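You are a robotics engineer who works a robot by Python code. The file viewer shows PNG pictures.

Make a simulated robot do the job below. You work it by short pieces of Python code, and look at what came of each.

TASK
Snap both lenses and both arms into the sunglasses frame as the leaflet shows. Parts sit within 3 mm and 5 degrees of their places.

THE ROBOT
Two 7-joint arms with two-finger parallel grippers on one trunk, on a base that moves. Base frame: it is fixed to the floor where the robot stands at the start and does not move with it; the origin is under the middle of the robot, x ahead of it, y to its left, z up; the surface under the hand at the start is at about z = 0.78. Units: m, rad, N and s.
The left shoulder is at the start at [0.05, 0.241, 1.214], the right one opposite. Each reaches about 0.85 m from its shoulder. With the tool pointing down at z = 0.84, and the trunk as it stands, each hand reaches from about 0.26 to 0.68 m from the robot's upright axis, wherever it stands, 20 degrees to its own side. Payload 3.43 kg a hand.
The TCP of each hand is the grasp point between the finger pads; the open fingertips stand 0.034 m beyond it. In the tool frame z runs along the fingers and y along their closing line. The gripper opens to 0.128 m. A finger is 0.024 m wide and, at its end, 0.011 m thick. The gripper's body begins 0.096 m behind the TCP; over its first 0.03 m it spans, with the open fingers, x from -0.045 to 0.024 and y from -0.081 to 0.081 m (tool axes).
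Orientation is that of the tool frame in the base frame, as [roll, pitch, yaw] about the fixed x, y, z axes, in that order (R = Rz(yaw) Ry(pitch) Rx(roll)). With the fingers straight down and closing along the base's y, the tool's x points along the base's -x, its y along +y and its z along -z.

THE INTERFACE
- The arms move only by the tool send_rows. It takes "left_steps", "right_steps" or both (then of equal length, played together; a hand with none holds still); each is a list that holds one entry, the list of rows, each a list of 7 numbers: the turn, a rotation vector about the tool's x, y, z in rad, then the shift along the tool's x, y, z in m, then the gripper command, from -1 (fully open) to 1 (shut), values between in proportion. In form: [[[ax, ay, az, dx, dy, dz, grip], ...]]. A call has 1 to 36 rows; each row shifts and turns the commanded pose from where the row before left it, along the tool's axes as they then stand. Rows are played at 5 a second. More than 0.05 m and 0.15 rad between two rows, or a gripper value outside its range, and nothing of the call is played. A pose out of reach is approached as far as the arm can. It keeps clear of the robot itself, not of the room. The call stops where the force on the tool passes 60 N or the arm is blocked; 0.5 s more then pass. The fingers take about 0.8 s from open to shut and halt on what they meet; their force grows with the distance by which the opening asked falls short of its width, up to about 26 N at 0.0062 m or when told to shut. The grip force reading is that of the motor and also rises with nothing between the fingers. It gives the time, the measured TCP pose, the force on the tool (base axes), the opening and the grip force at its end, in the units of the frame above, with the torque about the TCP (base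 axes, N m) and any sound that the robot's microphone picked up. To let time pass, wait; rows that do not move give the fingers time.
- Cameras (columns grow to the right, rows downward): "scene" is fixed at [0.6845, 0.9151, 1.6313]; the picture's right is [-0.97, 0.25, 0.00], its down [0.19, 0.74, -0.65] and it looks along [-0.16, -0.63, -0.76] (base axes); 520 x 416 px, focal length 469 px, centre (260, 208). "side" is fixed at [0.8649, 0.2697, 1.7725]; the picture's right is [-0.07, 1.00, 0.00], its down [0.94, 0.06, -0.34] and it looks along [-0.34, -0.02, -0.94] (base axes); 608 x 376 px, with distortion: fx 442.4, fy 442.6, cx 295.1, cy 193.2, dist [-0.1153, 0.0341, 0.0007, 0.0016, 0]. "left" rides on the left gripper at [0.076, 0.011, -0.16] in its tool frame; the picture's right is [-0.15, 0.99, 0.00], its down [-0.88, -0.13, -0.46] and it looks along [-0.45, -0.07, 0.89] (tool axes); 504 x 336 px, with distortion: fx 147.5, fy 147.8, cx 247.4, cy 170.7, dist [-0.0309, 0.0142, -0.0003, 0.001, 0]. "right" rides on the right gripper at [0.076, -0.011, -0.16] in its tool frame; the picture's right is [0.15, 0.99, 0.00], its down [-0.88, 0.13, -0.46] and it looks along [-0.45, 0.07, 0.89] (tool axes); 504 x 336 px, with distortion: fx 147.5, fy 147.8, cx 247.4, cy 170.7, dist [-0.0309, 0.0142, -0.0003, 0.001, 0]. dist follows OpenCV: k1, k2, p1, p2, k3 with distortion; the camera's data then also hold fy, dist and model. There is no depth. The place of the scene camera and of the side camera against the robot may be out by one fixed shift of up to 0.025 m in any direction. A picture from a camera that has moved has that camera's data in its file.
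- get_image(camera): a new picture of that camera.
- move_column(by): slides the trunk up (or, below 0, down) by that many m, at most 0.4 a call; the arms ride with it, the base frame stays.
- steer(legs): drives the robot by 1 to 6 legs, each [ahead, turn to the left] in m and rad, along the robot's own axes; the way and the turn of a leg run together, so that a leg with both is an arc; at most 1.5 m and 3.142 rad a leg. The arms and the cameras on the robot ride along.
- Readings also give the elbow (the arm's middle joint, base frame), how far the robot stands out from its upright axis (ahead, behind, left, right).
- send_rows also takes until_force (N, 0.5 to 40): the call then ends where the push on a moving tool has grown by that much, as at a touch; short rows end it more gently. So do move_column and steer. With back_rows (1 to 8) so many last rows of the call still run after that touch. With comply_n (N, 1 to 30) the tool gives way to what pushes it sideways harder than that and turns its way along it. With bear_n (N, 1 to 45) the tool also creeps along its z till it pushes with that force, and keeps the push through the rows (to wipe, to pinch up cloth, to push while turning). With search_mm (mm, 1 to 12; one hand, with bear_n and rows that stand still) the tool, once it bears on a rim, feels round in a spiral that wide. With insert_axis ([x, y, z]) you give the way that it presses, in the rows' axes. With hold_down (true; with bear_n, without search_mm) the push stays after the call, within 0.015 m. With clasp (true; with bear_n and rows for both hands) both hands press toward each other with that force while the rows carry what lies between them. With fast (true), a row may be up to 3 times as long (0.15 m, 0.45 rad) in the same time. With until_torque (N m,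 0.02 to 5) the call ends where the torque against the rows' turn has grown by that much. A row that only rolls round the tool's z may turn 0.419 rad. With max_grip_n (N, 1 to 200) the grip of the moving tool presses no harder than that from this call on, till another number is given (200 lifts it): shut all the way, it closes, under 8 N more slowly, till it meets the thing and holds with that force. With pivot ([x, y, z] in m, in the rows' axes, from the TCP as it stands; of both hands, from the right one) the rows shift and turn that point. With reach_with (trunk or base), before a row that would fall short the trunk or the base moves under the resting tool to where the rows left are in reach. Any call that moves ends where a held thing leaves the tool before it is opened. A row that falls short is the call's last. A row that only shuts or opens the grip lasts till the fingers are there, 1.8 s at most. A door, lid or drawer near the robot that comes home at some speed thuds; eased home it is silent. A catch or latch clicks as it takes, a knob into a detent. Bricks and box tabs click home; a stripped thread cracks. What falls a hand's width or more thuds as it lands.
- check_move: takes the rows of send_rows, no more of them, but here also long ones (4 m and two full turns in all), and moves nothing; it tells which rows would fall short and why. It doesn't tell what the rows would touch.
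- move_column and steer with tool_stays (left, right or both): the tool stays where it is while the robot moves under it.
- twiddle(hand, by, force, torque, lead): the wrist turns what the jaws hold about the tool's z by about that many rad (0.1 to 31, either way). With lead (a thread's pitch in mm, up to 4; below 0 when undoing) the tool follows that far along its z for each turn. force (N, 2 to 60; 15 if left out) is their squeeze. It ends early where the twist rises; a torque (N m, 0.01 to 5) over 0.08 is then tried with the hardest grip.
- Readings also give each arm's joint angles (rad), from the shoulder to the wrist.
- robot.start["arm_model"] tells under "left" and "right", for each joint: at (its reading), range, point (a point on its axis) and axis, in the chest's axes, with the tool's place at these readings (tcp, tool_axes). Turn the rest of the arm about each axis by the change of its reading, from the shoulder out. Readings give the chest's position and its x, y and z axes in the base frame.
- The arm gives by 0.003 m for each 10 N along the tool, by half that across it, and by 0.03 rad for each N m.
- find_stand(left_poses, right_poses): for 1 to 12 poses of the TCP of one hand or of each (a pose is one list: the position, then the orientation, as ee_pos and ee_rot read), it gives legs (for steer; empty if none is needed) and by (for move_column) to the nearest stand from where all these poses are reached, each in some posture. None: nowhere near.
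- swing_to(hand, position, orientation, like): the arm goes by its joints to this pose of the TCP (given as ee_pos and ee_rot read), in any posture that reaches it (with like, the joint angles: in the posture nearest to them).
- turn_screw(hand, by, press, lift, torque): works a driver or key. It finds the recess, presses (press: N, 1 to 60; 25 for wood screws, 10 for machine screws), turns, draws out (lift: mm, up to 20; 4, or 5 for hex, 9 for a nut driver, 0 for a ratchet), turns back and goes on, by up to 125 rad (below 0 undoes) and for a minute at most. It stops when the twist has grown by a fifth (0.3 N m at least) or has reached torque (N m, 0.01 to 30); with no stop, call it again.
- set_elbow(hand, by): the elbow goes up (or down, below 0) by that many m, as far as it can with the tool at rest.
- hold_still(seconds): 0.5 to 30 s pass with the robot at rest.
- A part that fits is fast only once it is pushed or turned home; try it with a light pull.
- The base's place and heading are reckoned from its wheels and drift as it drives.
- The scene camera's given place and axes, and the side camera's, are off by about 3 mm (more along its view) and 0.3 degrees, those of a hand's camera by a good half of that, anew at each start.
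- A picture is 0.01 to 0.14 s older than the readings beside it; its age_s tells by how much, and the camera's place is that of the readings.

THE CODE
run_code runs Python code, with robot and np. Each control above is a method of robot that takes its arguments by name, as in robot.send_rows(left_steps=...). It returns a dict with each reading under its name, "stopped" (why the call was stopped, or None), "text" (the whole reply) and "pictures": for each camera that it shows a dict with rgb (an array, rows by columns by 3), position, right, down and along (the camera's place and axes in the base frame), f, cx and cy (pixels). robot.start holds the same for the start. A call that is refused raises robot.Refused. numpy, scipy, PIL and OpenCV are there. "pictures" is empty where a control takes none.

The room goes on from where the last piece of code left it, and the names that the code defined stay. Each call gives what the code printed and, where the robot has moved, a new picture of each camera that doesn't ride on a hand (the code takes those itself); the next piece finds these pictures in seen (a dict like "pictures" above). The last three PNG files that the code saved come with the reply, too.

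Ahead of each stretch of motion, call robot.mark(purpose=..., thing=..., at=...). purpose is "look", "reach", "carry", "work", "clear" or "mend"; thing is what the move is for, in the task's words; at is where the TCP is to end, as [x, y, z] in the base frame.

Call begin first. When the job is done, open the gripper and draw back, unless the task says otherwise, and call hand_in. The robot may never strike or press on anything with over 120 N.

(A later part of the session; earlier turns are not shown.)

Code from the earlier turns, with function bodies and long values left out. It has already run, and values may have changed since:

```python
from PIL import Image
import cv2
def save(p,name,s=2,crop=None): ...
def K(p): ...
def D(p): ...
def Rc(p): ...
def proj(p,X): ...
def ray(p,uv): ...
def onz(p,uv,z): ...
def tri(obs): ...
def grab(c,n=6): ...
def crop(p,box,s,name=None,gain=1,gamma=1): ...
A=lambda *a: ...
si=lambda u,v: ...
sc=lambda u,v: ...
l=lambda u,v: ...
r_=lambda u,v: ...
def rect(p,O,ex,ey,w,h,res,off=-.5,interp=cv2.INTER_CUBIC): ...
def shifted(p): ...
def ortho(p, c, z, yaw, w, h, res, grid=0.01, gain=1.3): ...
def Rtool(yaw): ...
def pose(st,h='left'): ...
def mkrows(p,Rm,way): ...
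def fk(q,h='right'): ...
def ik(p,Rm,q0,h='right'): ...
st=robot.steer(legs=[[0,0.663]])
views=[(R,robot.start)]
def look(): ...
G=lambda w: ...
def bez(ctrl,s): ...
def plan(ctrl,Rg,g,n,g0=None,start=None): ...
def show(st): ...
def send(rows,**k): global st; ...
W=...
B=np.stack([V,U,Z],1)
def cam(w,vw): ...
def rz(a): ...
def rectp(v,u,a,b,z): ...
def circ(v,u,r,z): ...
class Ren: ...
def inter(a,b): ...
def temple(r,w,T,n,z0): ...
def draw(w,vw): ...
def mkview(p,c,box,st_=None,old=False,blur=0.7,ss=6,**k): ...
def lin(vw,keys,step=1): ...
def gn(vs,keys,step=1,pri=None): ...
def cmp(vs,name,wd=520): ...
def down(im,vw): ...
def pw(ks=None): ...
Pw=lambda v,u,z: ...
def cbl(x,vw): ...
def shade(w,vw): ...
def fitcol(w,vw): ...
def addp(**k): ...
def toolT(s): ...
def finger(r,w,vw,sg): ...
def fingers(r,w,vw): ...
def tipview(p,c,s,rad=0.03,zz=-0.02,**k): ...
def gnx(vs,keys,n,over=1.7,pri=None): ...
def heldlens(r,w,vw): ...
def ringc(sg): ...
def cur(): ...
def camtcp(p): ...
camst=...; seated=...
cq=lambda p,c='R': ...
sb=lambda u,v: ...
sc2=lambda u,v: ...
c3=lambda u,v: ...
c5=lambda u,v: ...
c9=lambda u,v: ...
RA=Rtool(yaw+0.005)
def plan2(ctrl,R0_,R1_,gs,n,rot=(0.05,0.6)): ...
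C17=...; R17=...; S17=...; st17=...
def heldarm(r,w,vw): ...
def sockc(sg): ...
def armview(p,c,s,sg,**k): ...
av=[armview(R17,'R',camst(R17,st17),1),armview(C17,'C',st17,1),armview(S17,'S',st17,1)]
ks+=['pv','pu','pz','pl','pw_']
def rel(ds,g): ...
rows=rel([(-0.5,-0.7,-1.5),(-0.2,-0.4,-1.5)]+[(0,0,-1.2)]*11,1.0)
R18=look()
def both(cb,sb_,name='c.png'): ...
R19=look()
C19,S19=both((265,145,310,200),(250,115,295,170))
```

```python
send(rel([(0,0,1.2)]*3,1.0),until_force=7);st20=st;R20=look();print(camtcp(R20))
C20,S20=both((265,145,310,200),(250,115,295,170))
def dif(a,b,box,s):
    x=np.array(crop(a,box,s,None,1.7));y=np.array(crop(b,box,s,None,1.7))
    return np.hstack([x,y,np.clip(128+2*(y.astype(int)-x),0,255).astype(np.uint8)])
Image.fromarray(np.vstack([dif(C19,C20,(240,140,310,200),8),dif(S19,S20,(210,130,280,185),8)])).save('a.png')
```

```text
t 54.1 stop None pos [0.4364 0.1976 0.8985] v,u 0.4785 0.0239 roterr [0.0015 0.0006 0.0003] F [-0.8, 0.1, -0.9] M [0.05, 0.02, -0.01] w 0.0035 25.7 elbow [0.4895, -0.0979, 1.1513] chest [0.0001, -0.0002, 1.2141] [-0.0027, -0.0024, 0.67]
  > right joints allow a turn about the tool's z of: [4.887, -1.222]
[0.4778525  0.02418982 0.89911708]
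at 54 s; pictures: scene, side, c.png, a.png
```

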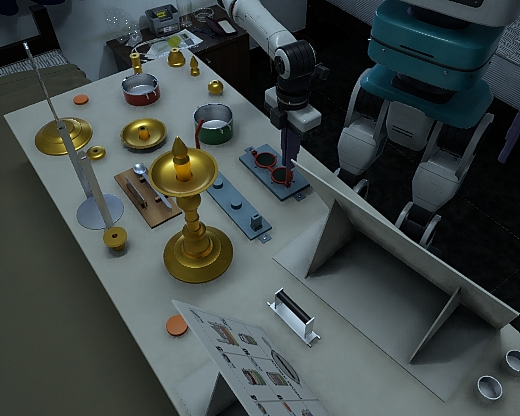

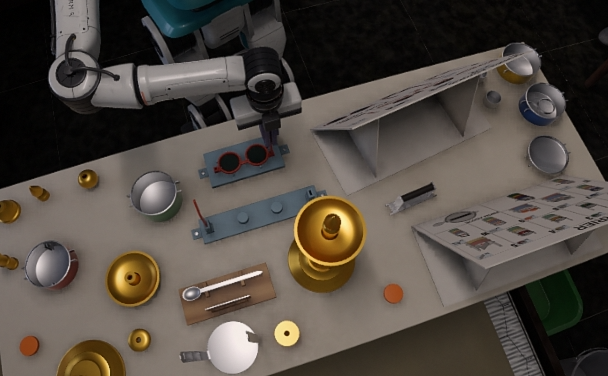

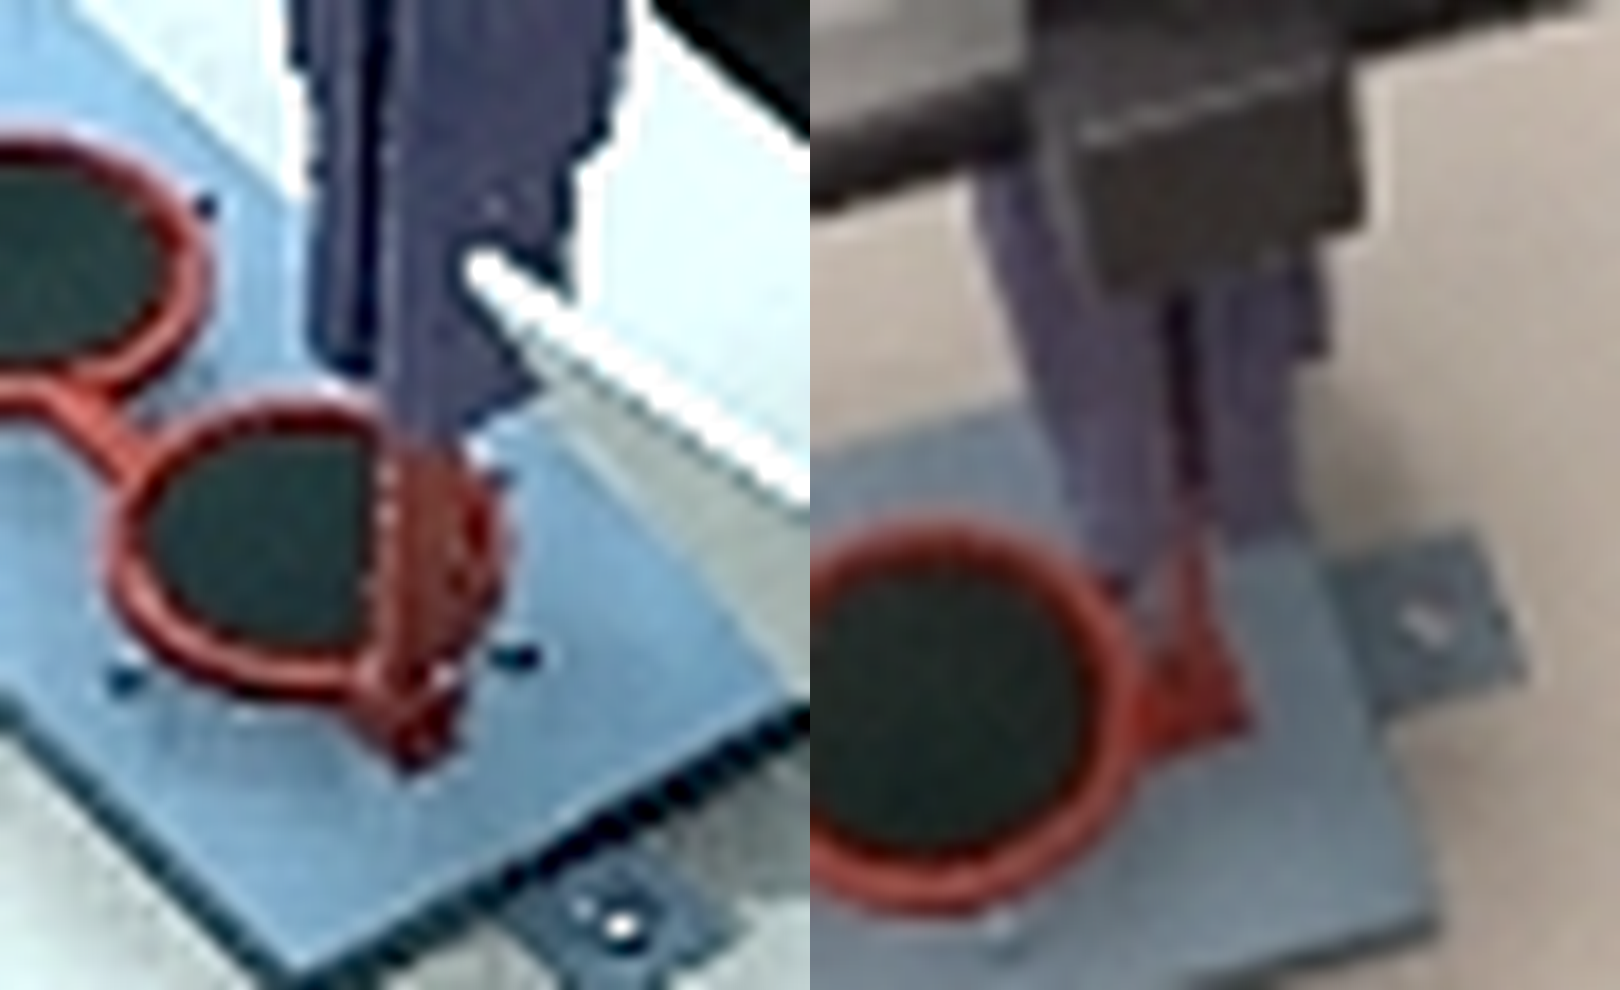

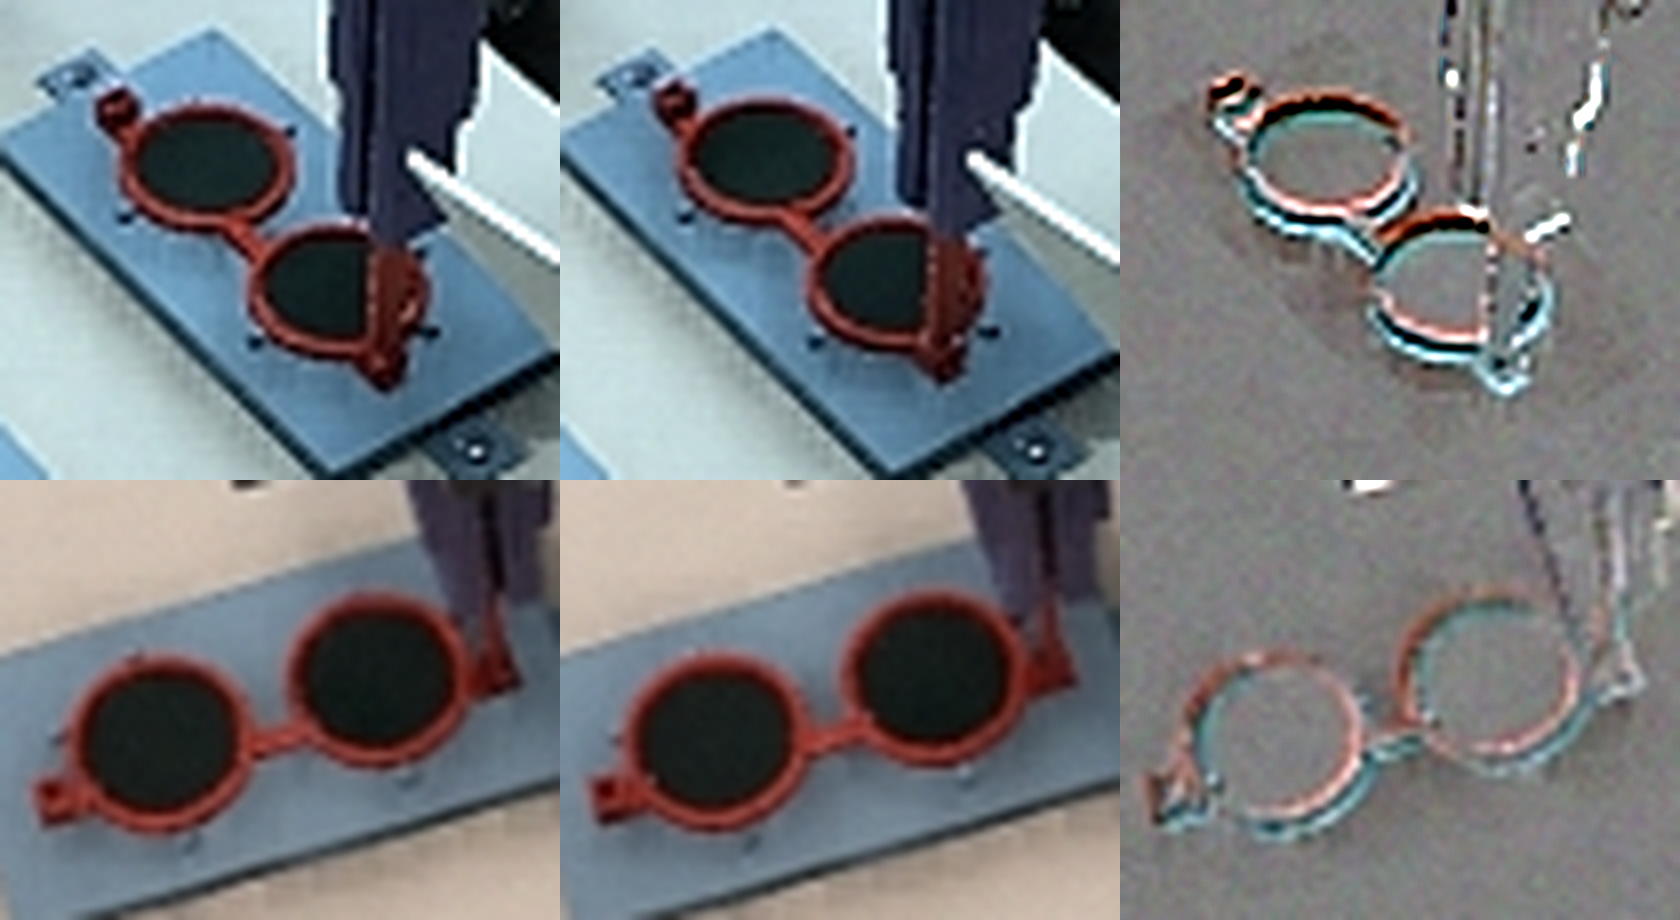

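```python
send(rel([(0,0.3,-1.5),(0,0.2,-1.0),(0,0,-0.6)],1.0),until_force=2.5)
p_=(cur()+camtcp(look()))/2;print(p_)
gb=A(0.6090,-0.1630,0.888)
if p_[2]<0.8978:
    robot.mark(purpose='clear',thing='left arm of the sunglasses',at=list(map(float,B@p_)))
    send([[0,0,0,0,0,0,G(0.034)]])
    p_=(p_+A(0.4777,0.0253,0.8958))/2
    robot.mark(purpose='reach',thing='right arm of the sunglasses',at=list(map(float,B@gb)))
    rows,way=plan2([p_,p_+A(0.022,0,0.002),(0.522,0.022,0.903),(0.53,-0.07,0.91),(0.542,-0.163,0.902),(0.575,-0.163,0.893),gb],RA,RA,([0,1],[G(0.034)]*2),15)
    print(np.array([B.T@w[0] for w in way]).round(3))
    c=robot.check_move(right_steps=[rows]);print(c['text'])
    if 'short' not in c['text'] and st['right_gripper_width']>0.028:
        send(rows);st21=st;R21=look();print(camtcp(R21));save(R21,'a.png',3);crop(R21,(205,110,295,205),12,'b.png',1.3,0.8)
```

```text
t 54.9 stop None pos [0.4346 0.199  0.8956] v,u 0.4773 0.0258 roterr [-0.0006 -0.0002  0.0023] F [-0.5, -0.3, 0.5] M [-0.01, 0.03, -0.03] w 0.0035 25.6 elbow [0.4879, -0.0959, 1.1506] chest [0.0001, -0.0002, 1.2141] [-0.0027, -0.0024, 0.67]
  > right joints allow a turn about the tool's z of: [4.887, -1.222]
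[0.47807794 0.02594725 0.89539687]
t 55.6 stop None pos [0.4346 0.199  0.8957] v,u 0.4773 0.0258 roterr [-0.0006 -0.0002  0.0023] F [-0.2, -0.1, 0.1] M [0.0, 0.01, 0.01] w 0.0344 0.0 elbow [0.4879, -0.0959, 1.1506] chest [0.0001, -0.0002, 1.2141] [-0.0027, -0.0024, 0.67]
  > right joints allow a turn about the tool's z of: [4.887, -1.222]
[[ 0.485  0.026  0.896]
 [ 0.497  0.025  0.898]
 [ 0.512  0.023  0.901]
 [ 0.521  0.007  0.904]
 [ 0.525 -0.016  0.906]
 [ 0.528 -0.041  0.908]
 [ 0.53  -0.067  0.908]
 [ 0.533 -0.094  0.907]
 [ 0.537 -0.121  0.906]
 [ 0.542 -0.145  0.903]
 [ 0.555 -0.163  0.898]
 [ 0.575 -0.163  0.894]
 [ 0.59  -0.163  0.891]
 [ 0.602 -0.163  0.889]
 [ 0.609 -0.163  0.888]]
every row is in reach
t 59.0 stop None pos [0.6264 0.0704 0.8882] v,u 0.6086 -0.1641 roterr [0.0011 0.0015 0.0023] F [0.5, -0.4, 0.2] M [0.01, -0.01, 0.0] w 0.0344 0.0 elbow [0.4949, -0.1984, 1.1626] chest [0.0002, -0.0002, 1.2141] [-0.0027, -0.0024, 0.67]
  > right joints allow a turn about the tool's z of: [5.411, -0.524]
[ 0.60967497 -0.163848    0.88684116]
at 59 s; pictures: scene, side, a.png, b.png
```

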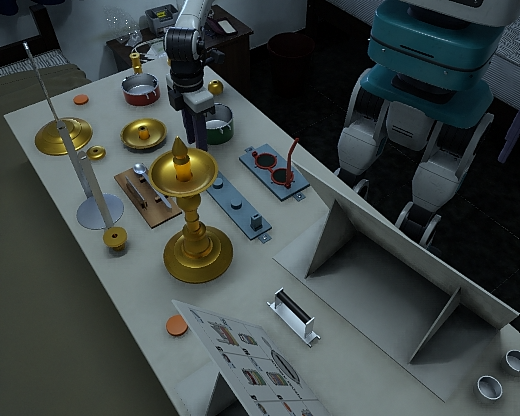

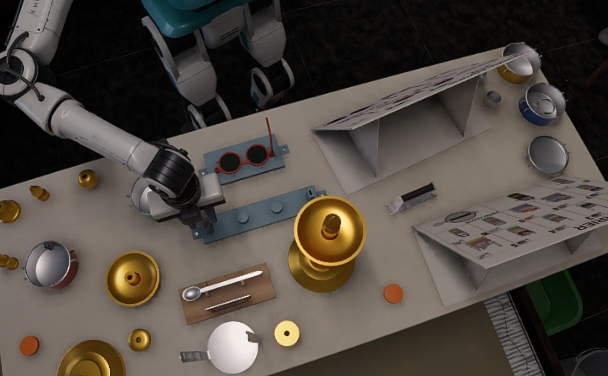

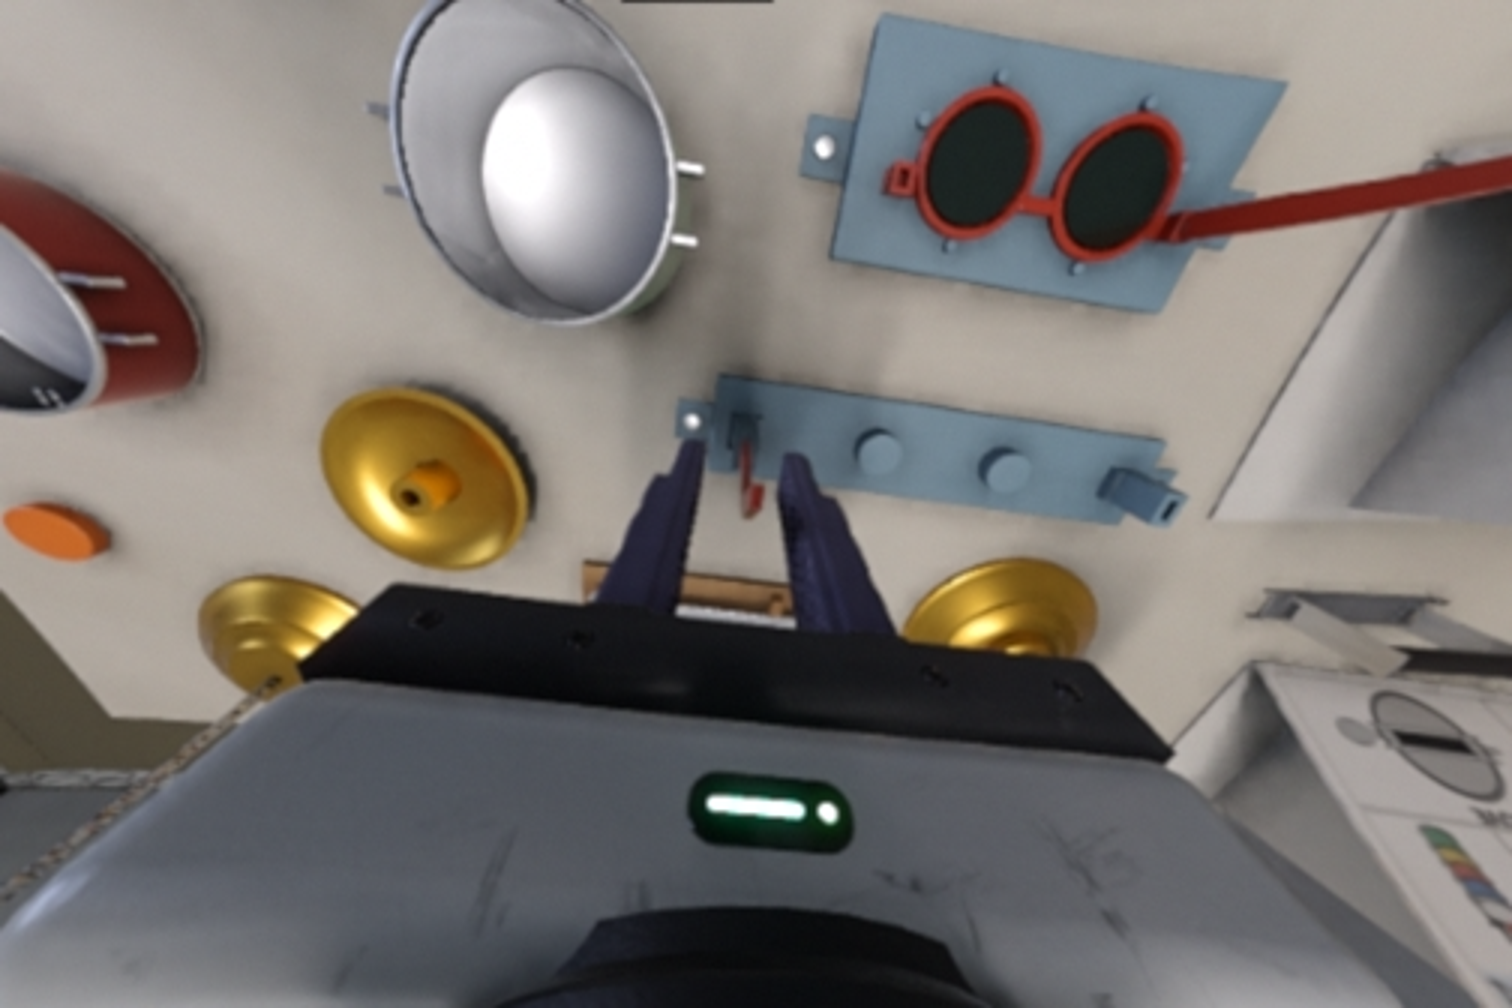

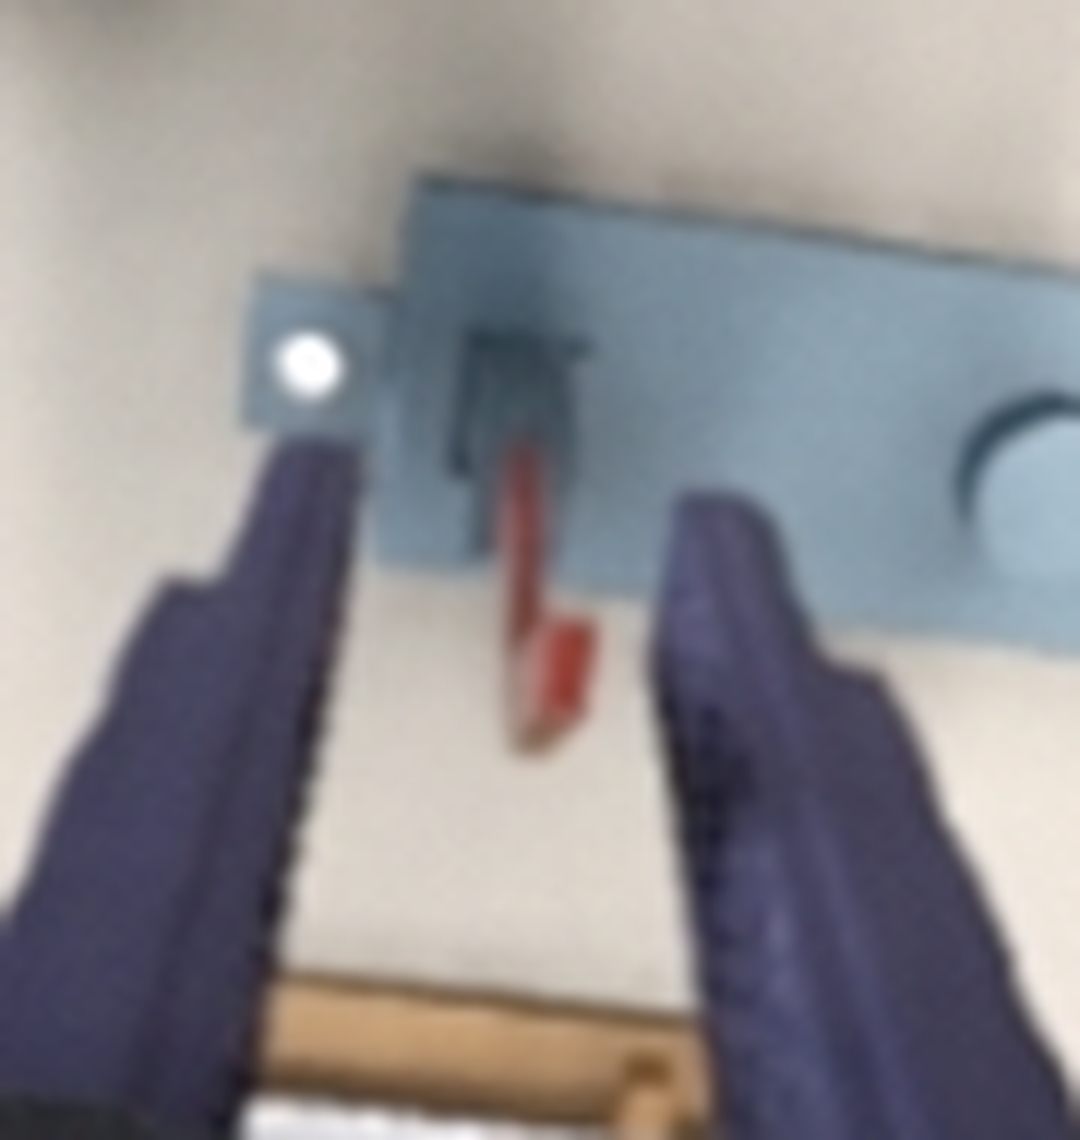

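```python
send(rel([(0,1.6,0)],G(0.02))+[[0,0,0,0,0,0,1.0]]*2);st22=st;R22=look();print(camtcp(R22))
if 0.0025<st['right_gripper_width']<0.005 and np.linalg.norm(st['right_ft_force'])<8:
    gb2=A(0.609,-0.1622,0.8878)
    robot.mark(purpose='carry',thing='right arm of the sunglasses',at=list(map(float,Pw(0.4784,-0.1112,0.896))))
    rows,way=plan2([gb2,gb2+A(0,0,0.04),gb2+A(0,0,0.064),(0.54,-0.134,0.955),(0.4784,-0.1112,0.94),(0.4784,-0.1112,0.912)],RA,RA,([0,1],[1,1]),16)
    send(rows);st23=st;R23=look();print(camtcp(R23));crop(R23,(220,115,280,175),16,'b.png',1.3,0.8)
    C23,S23=both((235,115,280,170),(195,135,240,190))
    W.update(pv=0.4784,pu=-0.111,pz=0.8198)
    av=[armview(R23,'R',camst(R23,st23),-1),armview(C23,'C',st23,-1),armview(S23,'S',st23,-1)]
    ks=['fv','fu','fy','R0','R1','C0','C1','S0','S1']
    sd=gnx(av,ks,6,pri=dict(W));pw(ks)
    ks+=['pv','pu','pz']
    sd=gnx(av,ks,8,pri=dict(W));pw(ks);print(sockc(-1));cmp(av,'a.png')
```

```text
t 59.9 stop None pos [0.6257 0.0728 0.8872] v,u 0.6088 -0.1616 roterr [-0.0006 -0.0002  0.0023] F [-0.4, 0.6, -0.3] M [0.03, 0.06, 0.04] w 0.0034 26.3 elbow [0.4926, -0.1964, 1.1597] chest [0.0001, -0.0002, 1.2141] [-0.0027, -0.0024, 0.67]
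  > right joints allow a turn about the tool's z of: [5.411, -0.524]
[ 0.60853512 -0.16067335  0.88609375]
t 63.5 stop None pos [0.4845 0.0724 0.9105] v,u 0.4773 -0.1102 roterr [-0.0009  0.0007  0.0023] F [0.4, 1.0, 1.1] M [0.0, -0.01, 0.03] w 0.0034 25.7 elbow [0.4904, -0.2269, 1.1709] chest [0.0001, -0.0002, 1.2139] [-0.0027, -0.0024, 0.67]
  > right joints allow a turn about the tool's z of: [4.887, -1.047]
[ 0.47738031 -0.10959834  0.91151783]
res [5.16, 5.5, 2.73]
res [4.7, 5.5, 2.69]
res [4.65, 5.34, 2.79]
res [4.67, 5.34, 2.81]
res [4.69, 5.27, 2.85]
res [4.72, 5.29, 2.81]
fv 468.0(0.0), fu -43.0(0.1), fy 7.1(0.9), R0 -1.4(0.1), R1 -0.5(0.1), C0 0.9(0.1), C1 -1.2(0.1), S0 0.3(0.1), S1 5.9(0.0)
res [4.71, 5.3, 2.81]
res [4.74, 5.26, 2.8]
res [4.71, 5.22, 2.75]
res [4.66, 5.16, 2.8]
res [4.71, 5.24, 2.8]
res [4.7, 5.18, 2.78]
res [4.72, 5.17, 2.79]
res [4.71, 5.19, 2.79]
fv 468.0(0.0), fu -42.9(0.1), fy 7.4(0.9), R0 -1.2(0.1), R1 -0.4(0.1), C0 0.9(0.1), C1 -1.1(0.1), S0 0.4(0.1), S1 5.9(0.0), pv 479.1(0.2), pu -109.9(0.2), pz 823.2(0.3)
[ 0.47841387 -0.11128961  0.80424174]
at 64 s; pictures: scene, side, b.png, c.png, a.png
```

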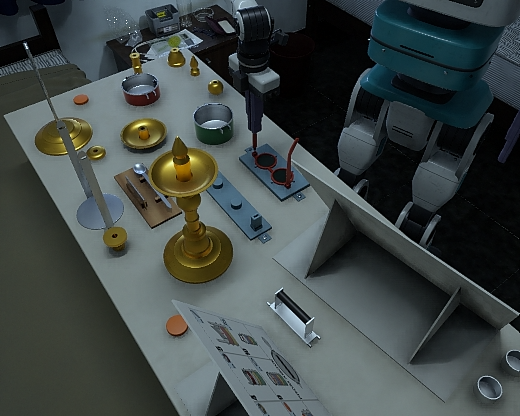

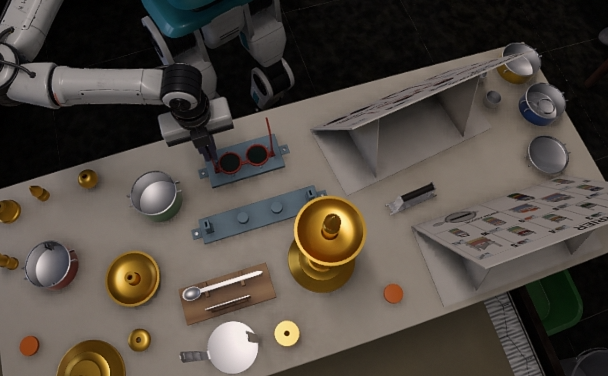

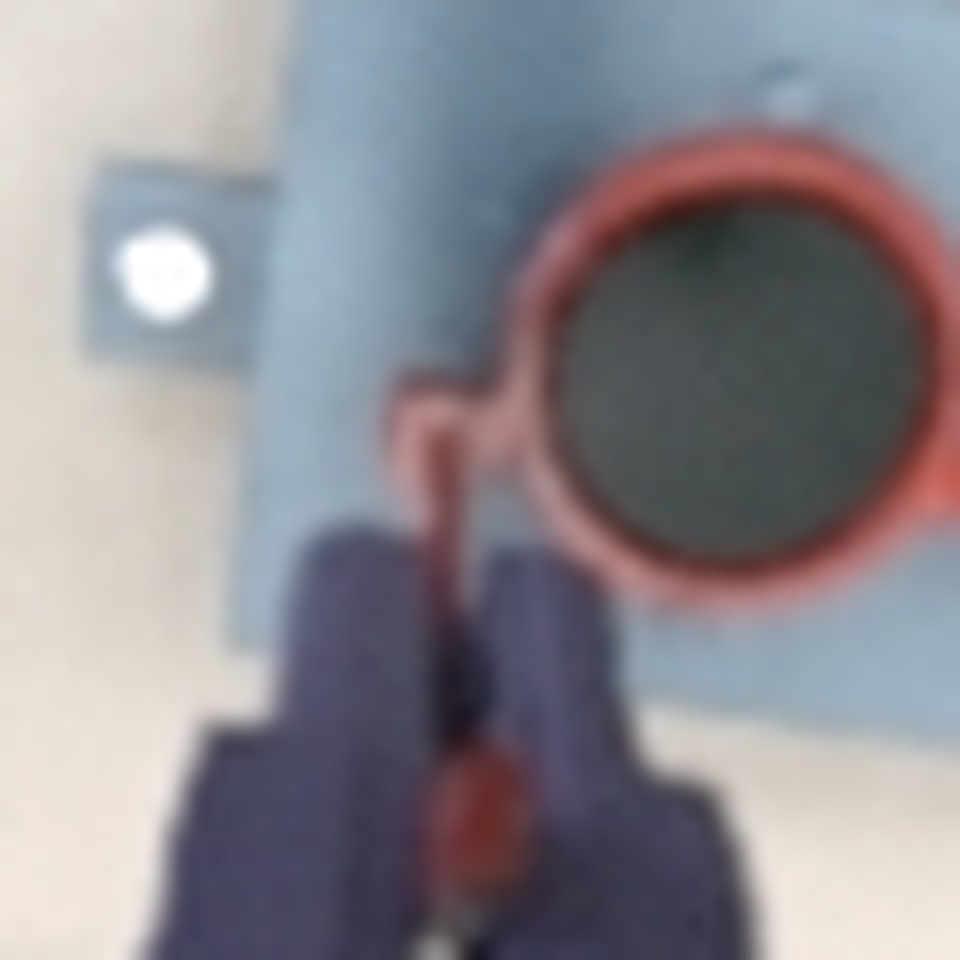

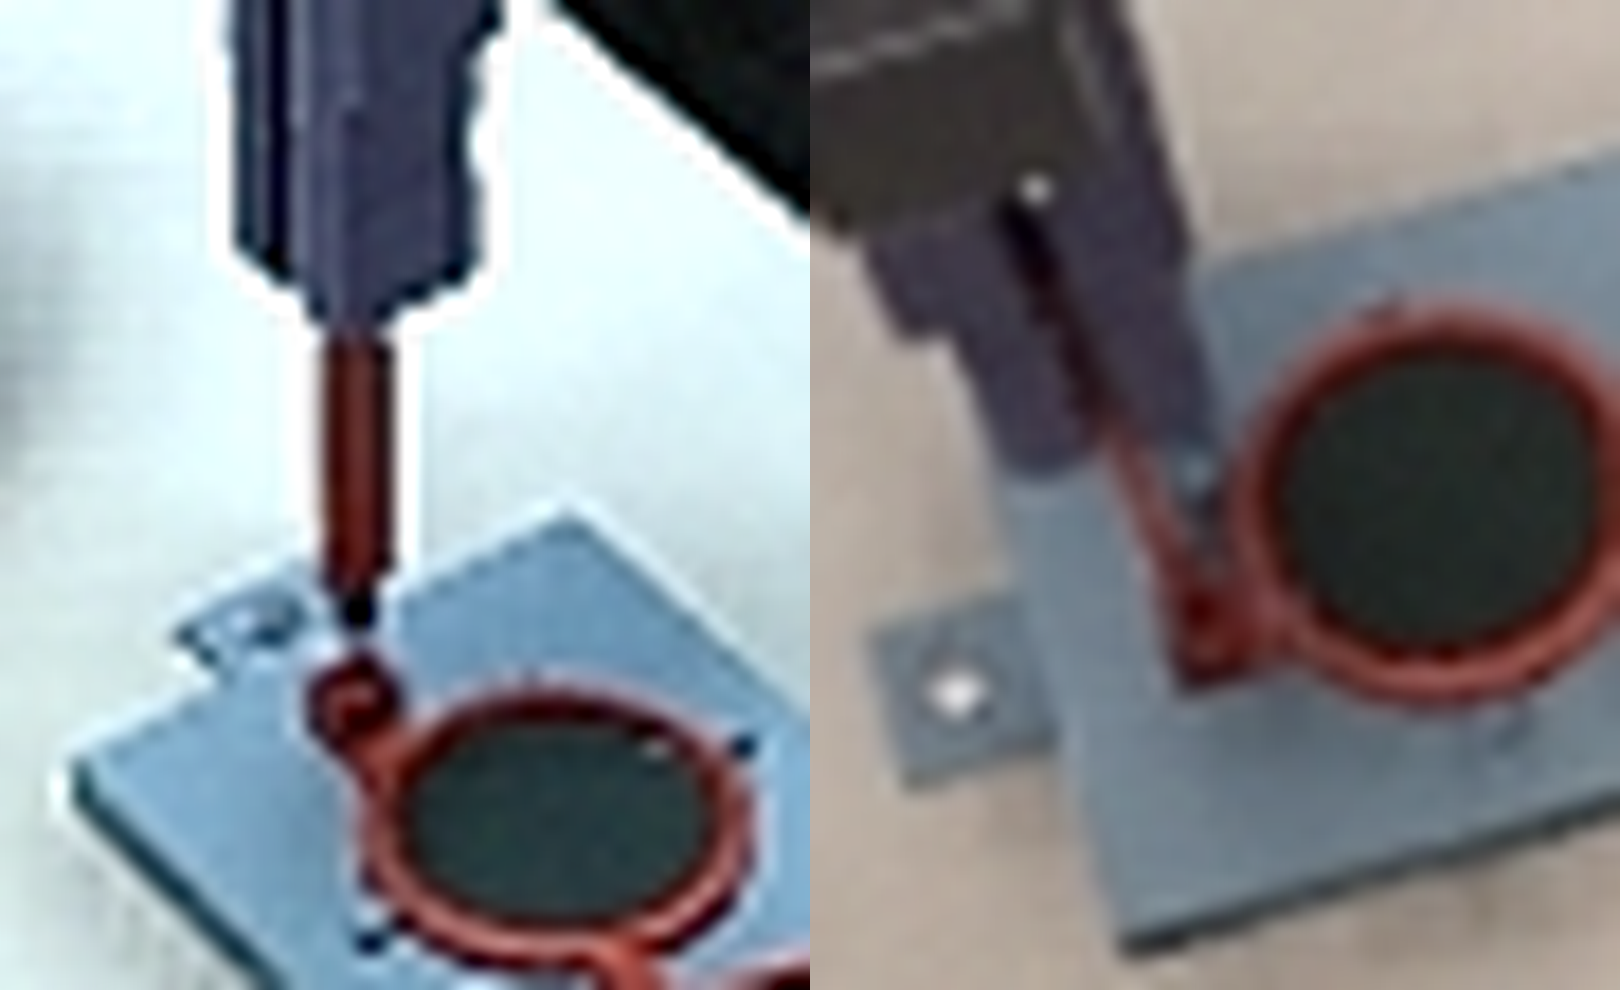

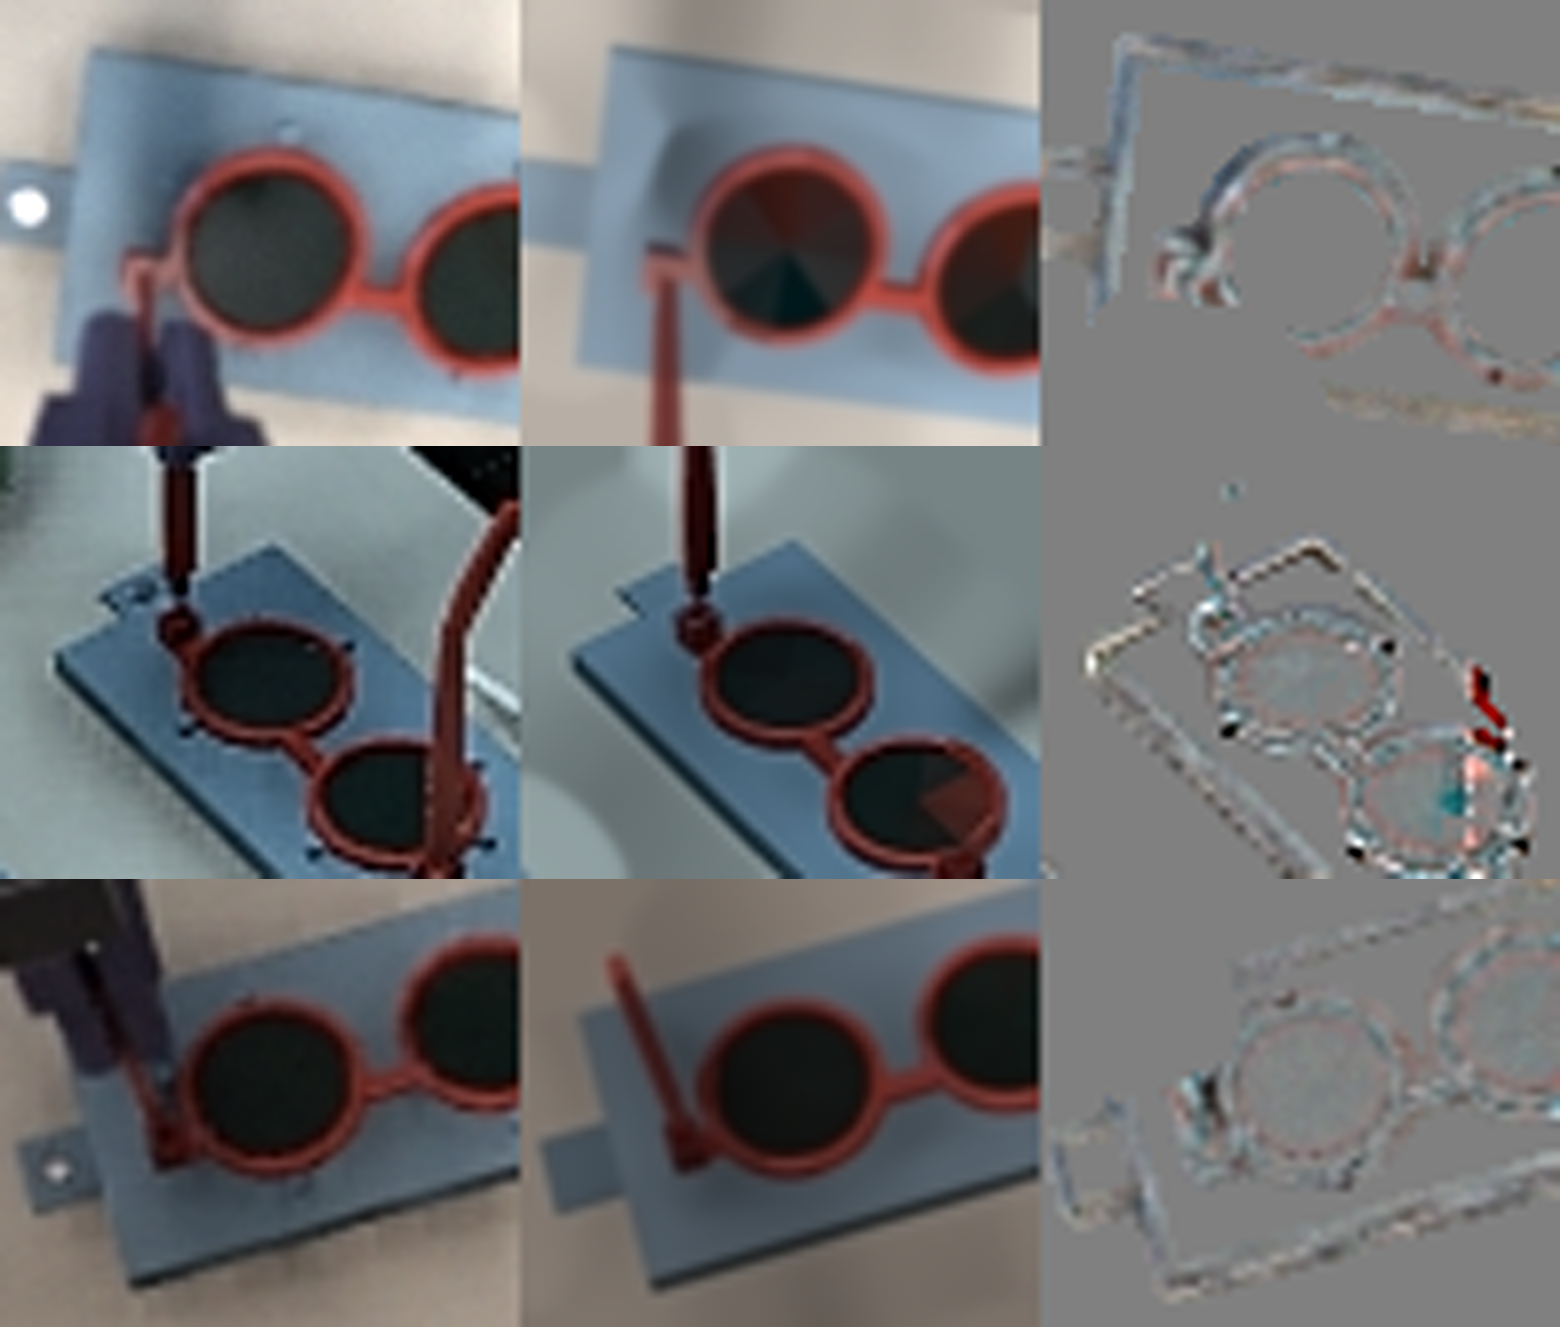

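```python
rows=rel([(-0.4,-0.8,-2.0),(-0.2,-0.4,-2.0)]+[(0,0,-1.2)]*11,1.0)
send(rows,until_force=3.5);st24=st;R24=look();p_=(camtcp(R24)+cur())/2;print(p_)
if p_[2]<0.8975 and np.hypot(*st['right_ft_force'][:2])<2.5:
    robot.mark(purpose='work',thing='right arm of the sunglasses',at=list(map(float,Pw(0.4778,-0.1112,0.894))))
    send(rel([(0,0,-1.0)]*12,1.0),until_force=17);st25=st;R25=look();print(camtcp(R25))
crop(views[-1][0],(220,115,280,175),12,'b.png',1.3,0.8)
C25,S25=both((235,115,280,170),(195,135,240,190))
```

```text
t 66.4 stop None pos [0.4853 0.072  0.8959] v,u 0.4779 -0.1109 roterr [0.0011 0.0015 0.0023] F [0.3, 0.0, 3.0] M [-0.04, 0.08, -0.01] w 0.0034 26.4 elbow [0.4878, -0.2273, 1.161] chest [0.0, -0.0002, 1.214] [-0.0027, -0.0024, 0.67]
  > right joints allow a turn about the tool's z of: [4.887, -1.047]
  > heard: snap
[ 0.47821468 -0.11068178  0.89552058]
t 68.8 stop stopped in row 9 (right hand): the force on the tool changed by as much as was asked; the commanded pose now lies on the row's line, as far along as the tool got pos [0.4858 0.0723 0.896 ] v,u 0.4785 -0.1108 roterr [-0.0017  0.0026  0.0023] F [0.5, -0.1, 3.7] M [-0.04, 0.08, 0.02] w 0.0034 26.4 elbow [0.4878, -0.2273, 1.161] chest [-0.0001, -0.0003, 1.2138] [-0.0027, -0.0024, 0.67]
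  > right joints allow a turn about the tool's z of: [4.887, -1.047]
  > stopped in row 9 (right hand): the force on the tool changed by as much as was asked; the commanded pose now lies on the row's line, as far along as the tool got
[ 0.47815037 -0.11174752  0.89606646]
at 69 s; pictures: scene, side, b.png, c.png
```

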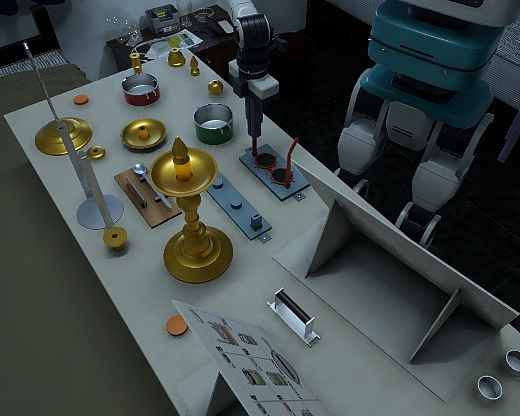

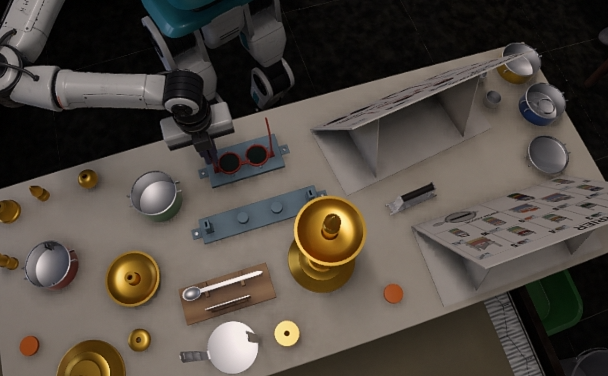

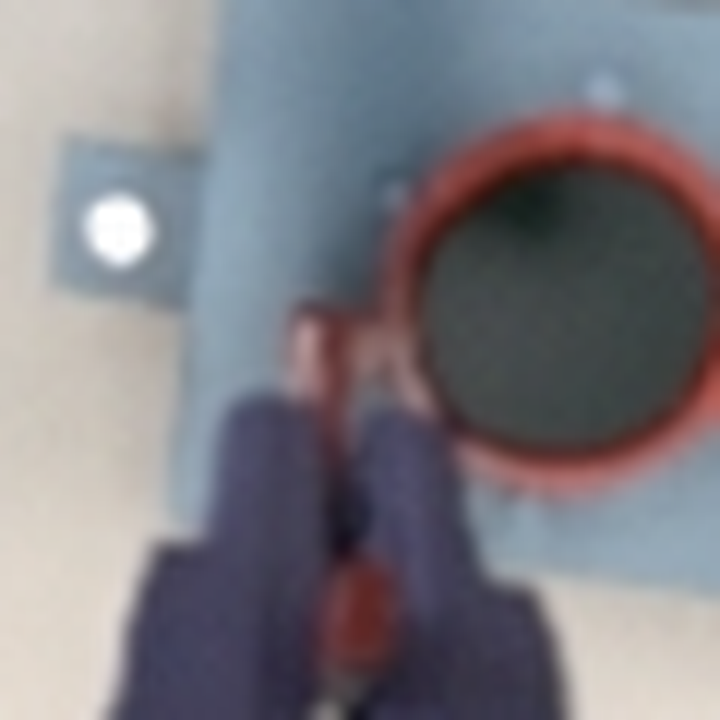

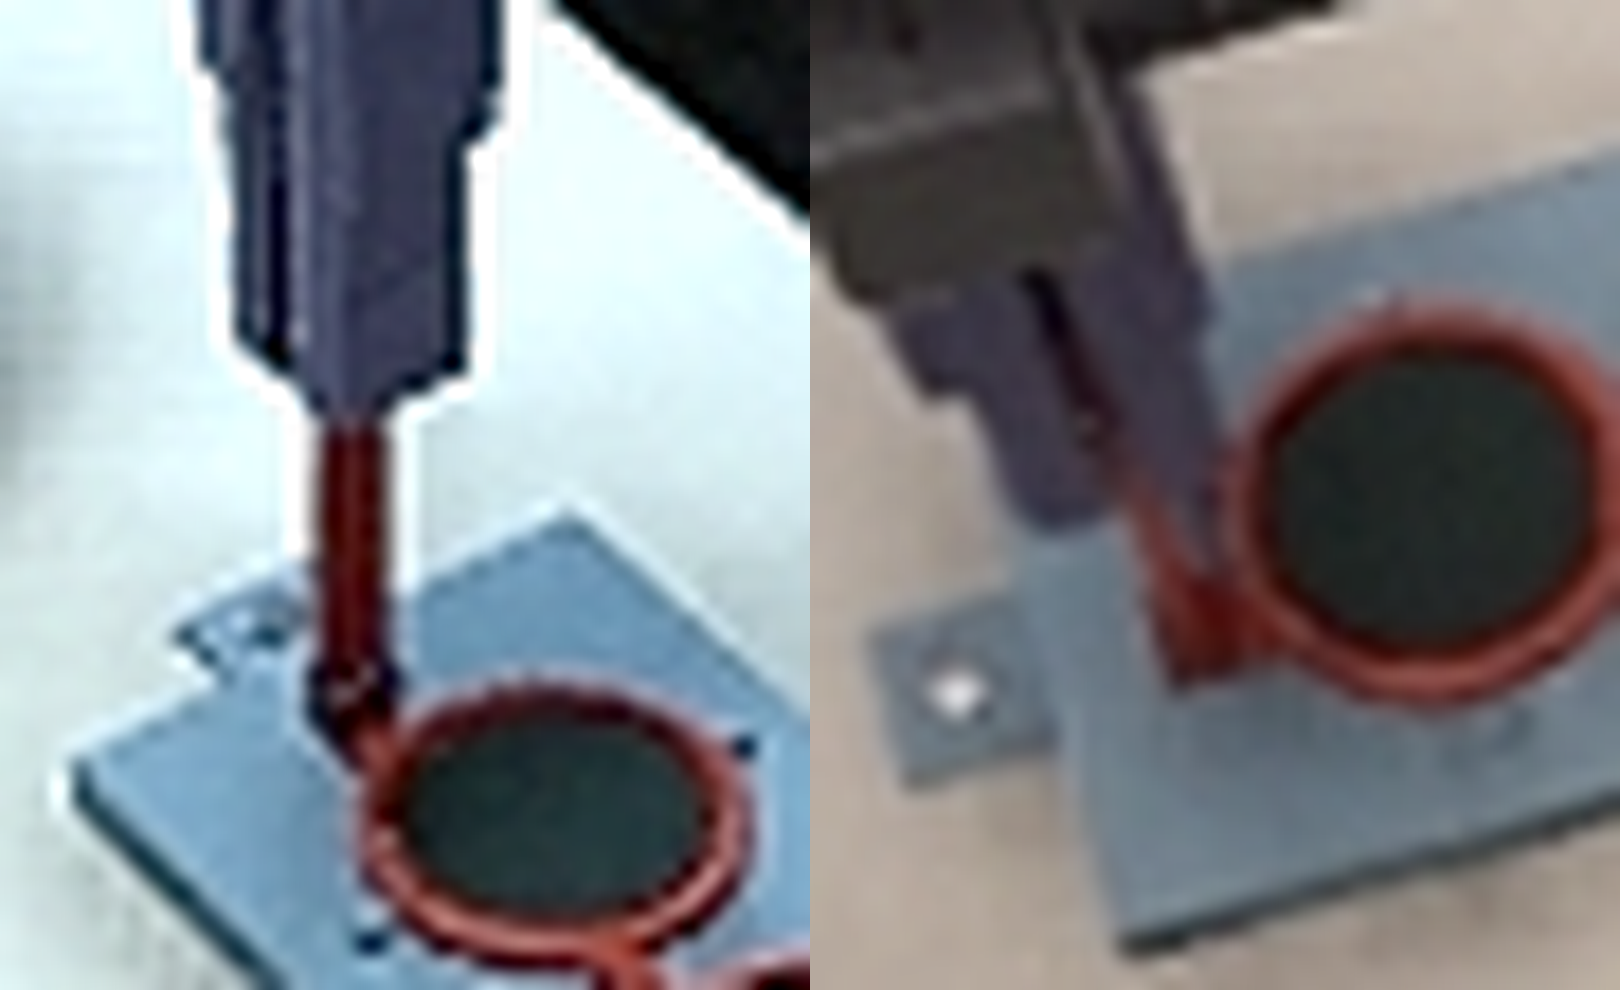

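```python
send(rel([(0,0,1.1)]*3,1.0),until_force=7);st26=st;R26=look();print(camtcp(R26))
C26,S26=both((235,115,280,170),(195,135,240,190))
Image.fromarray(np.vstack([dif(C25,C26,(240,130,310,200),8),dif(S25,S26,(210,112,280,185),8)])).save('a.png')
Image.fromarray(np.vstack([dif(C23,C25,(240,130,310,200),8),dif(S23,S25,(210,112,280,185),8)])).save('b.png')
```

```text
t 69.8 stop None pos [0.4848 0.0709 0.8963] v,u 0.477 -0.1118 roterr [-0.0026  0.0022  0.0023] F [0.9, 0.5, 0.9] M [-0.06, -0.02, 0.02] w 0.0034 25.8 elbow [0.4876, -0.2268, 1.162] chest [0.0001, -0.0002, 1.2139] [-0.0027, -0.0024, 0.67]
  > right joints allow a turn about the tool's z of: [4.887, -1.047]
[ 0.4784101  -0.11179366  0.89755603]
at 70 s; pictures: scene, side, c.png, a.png, b.png
```

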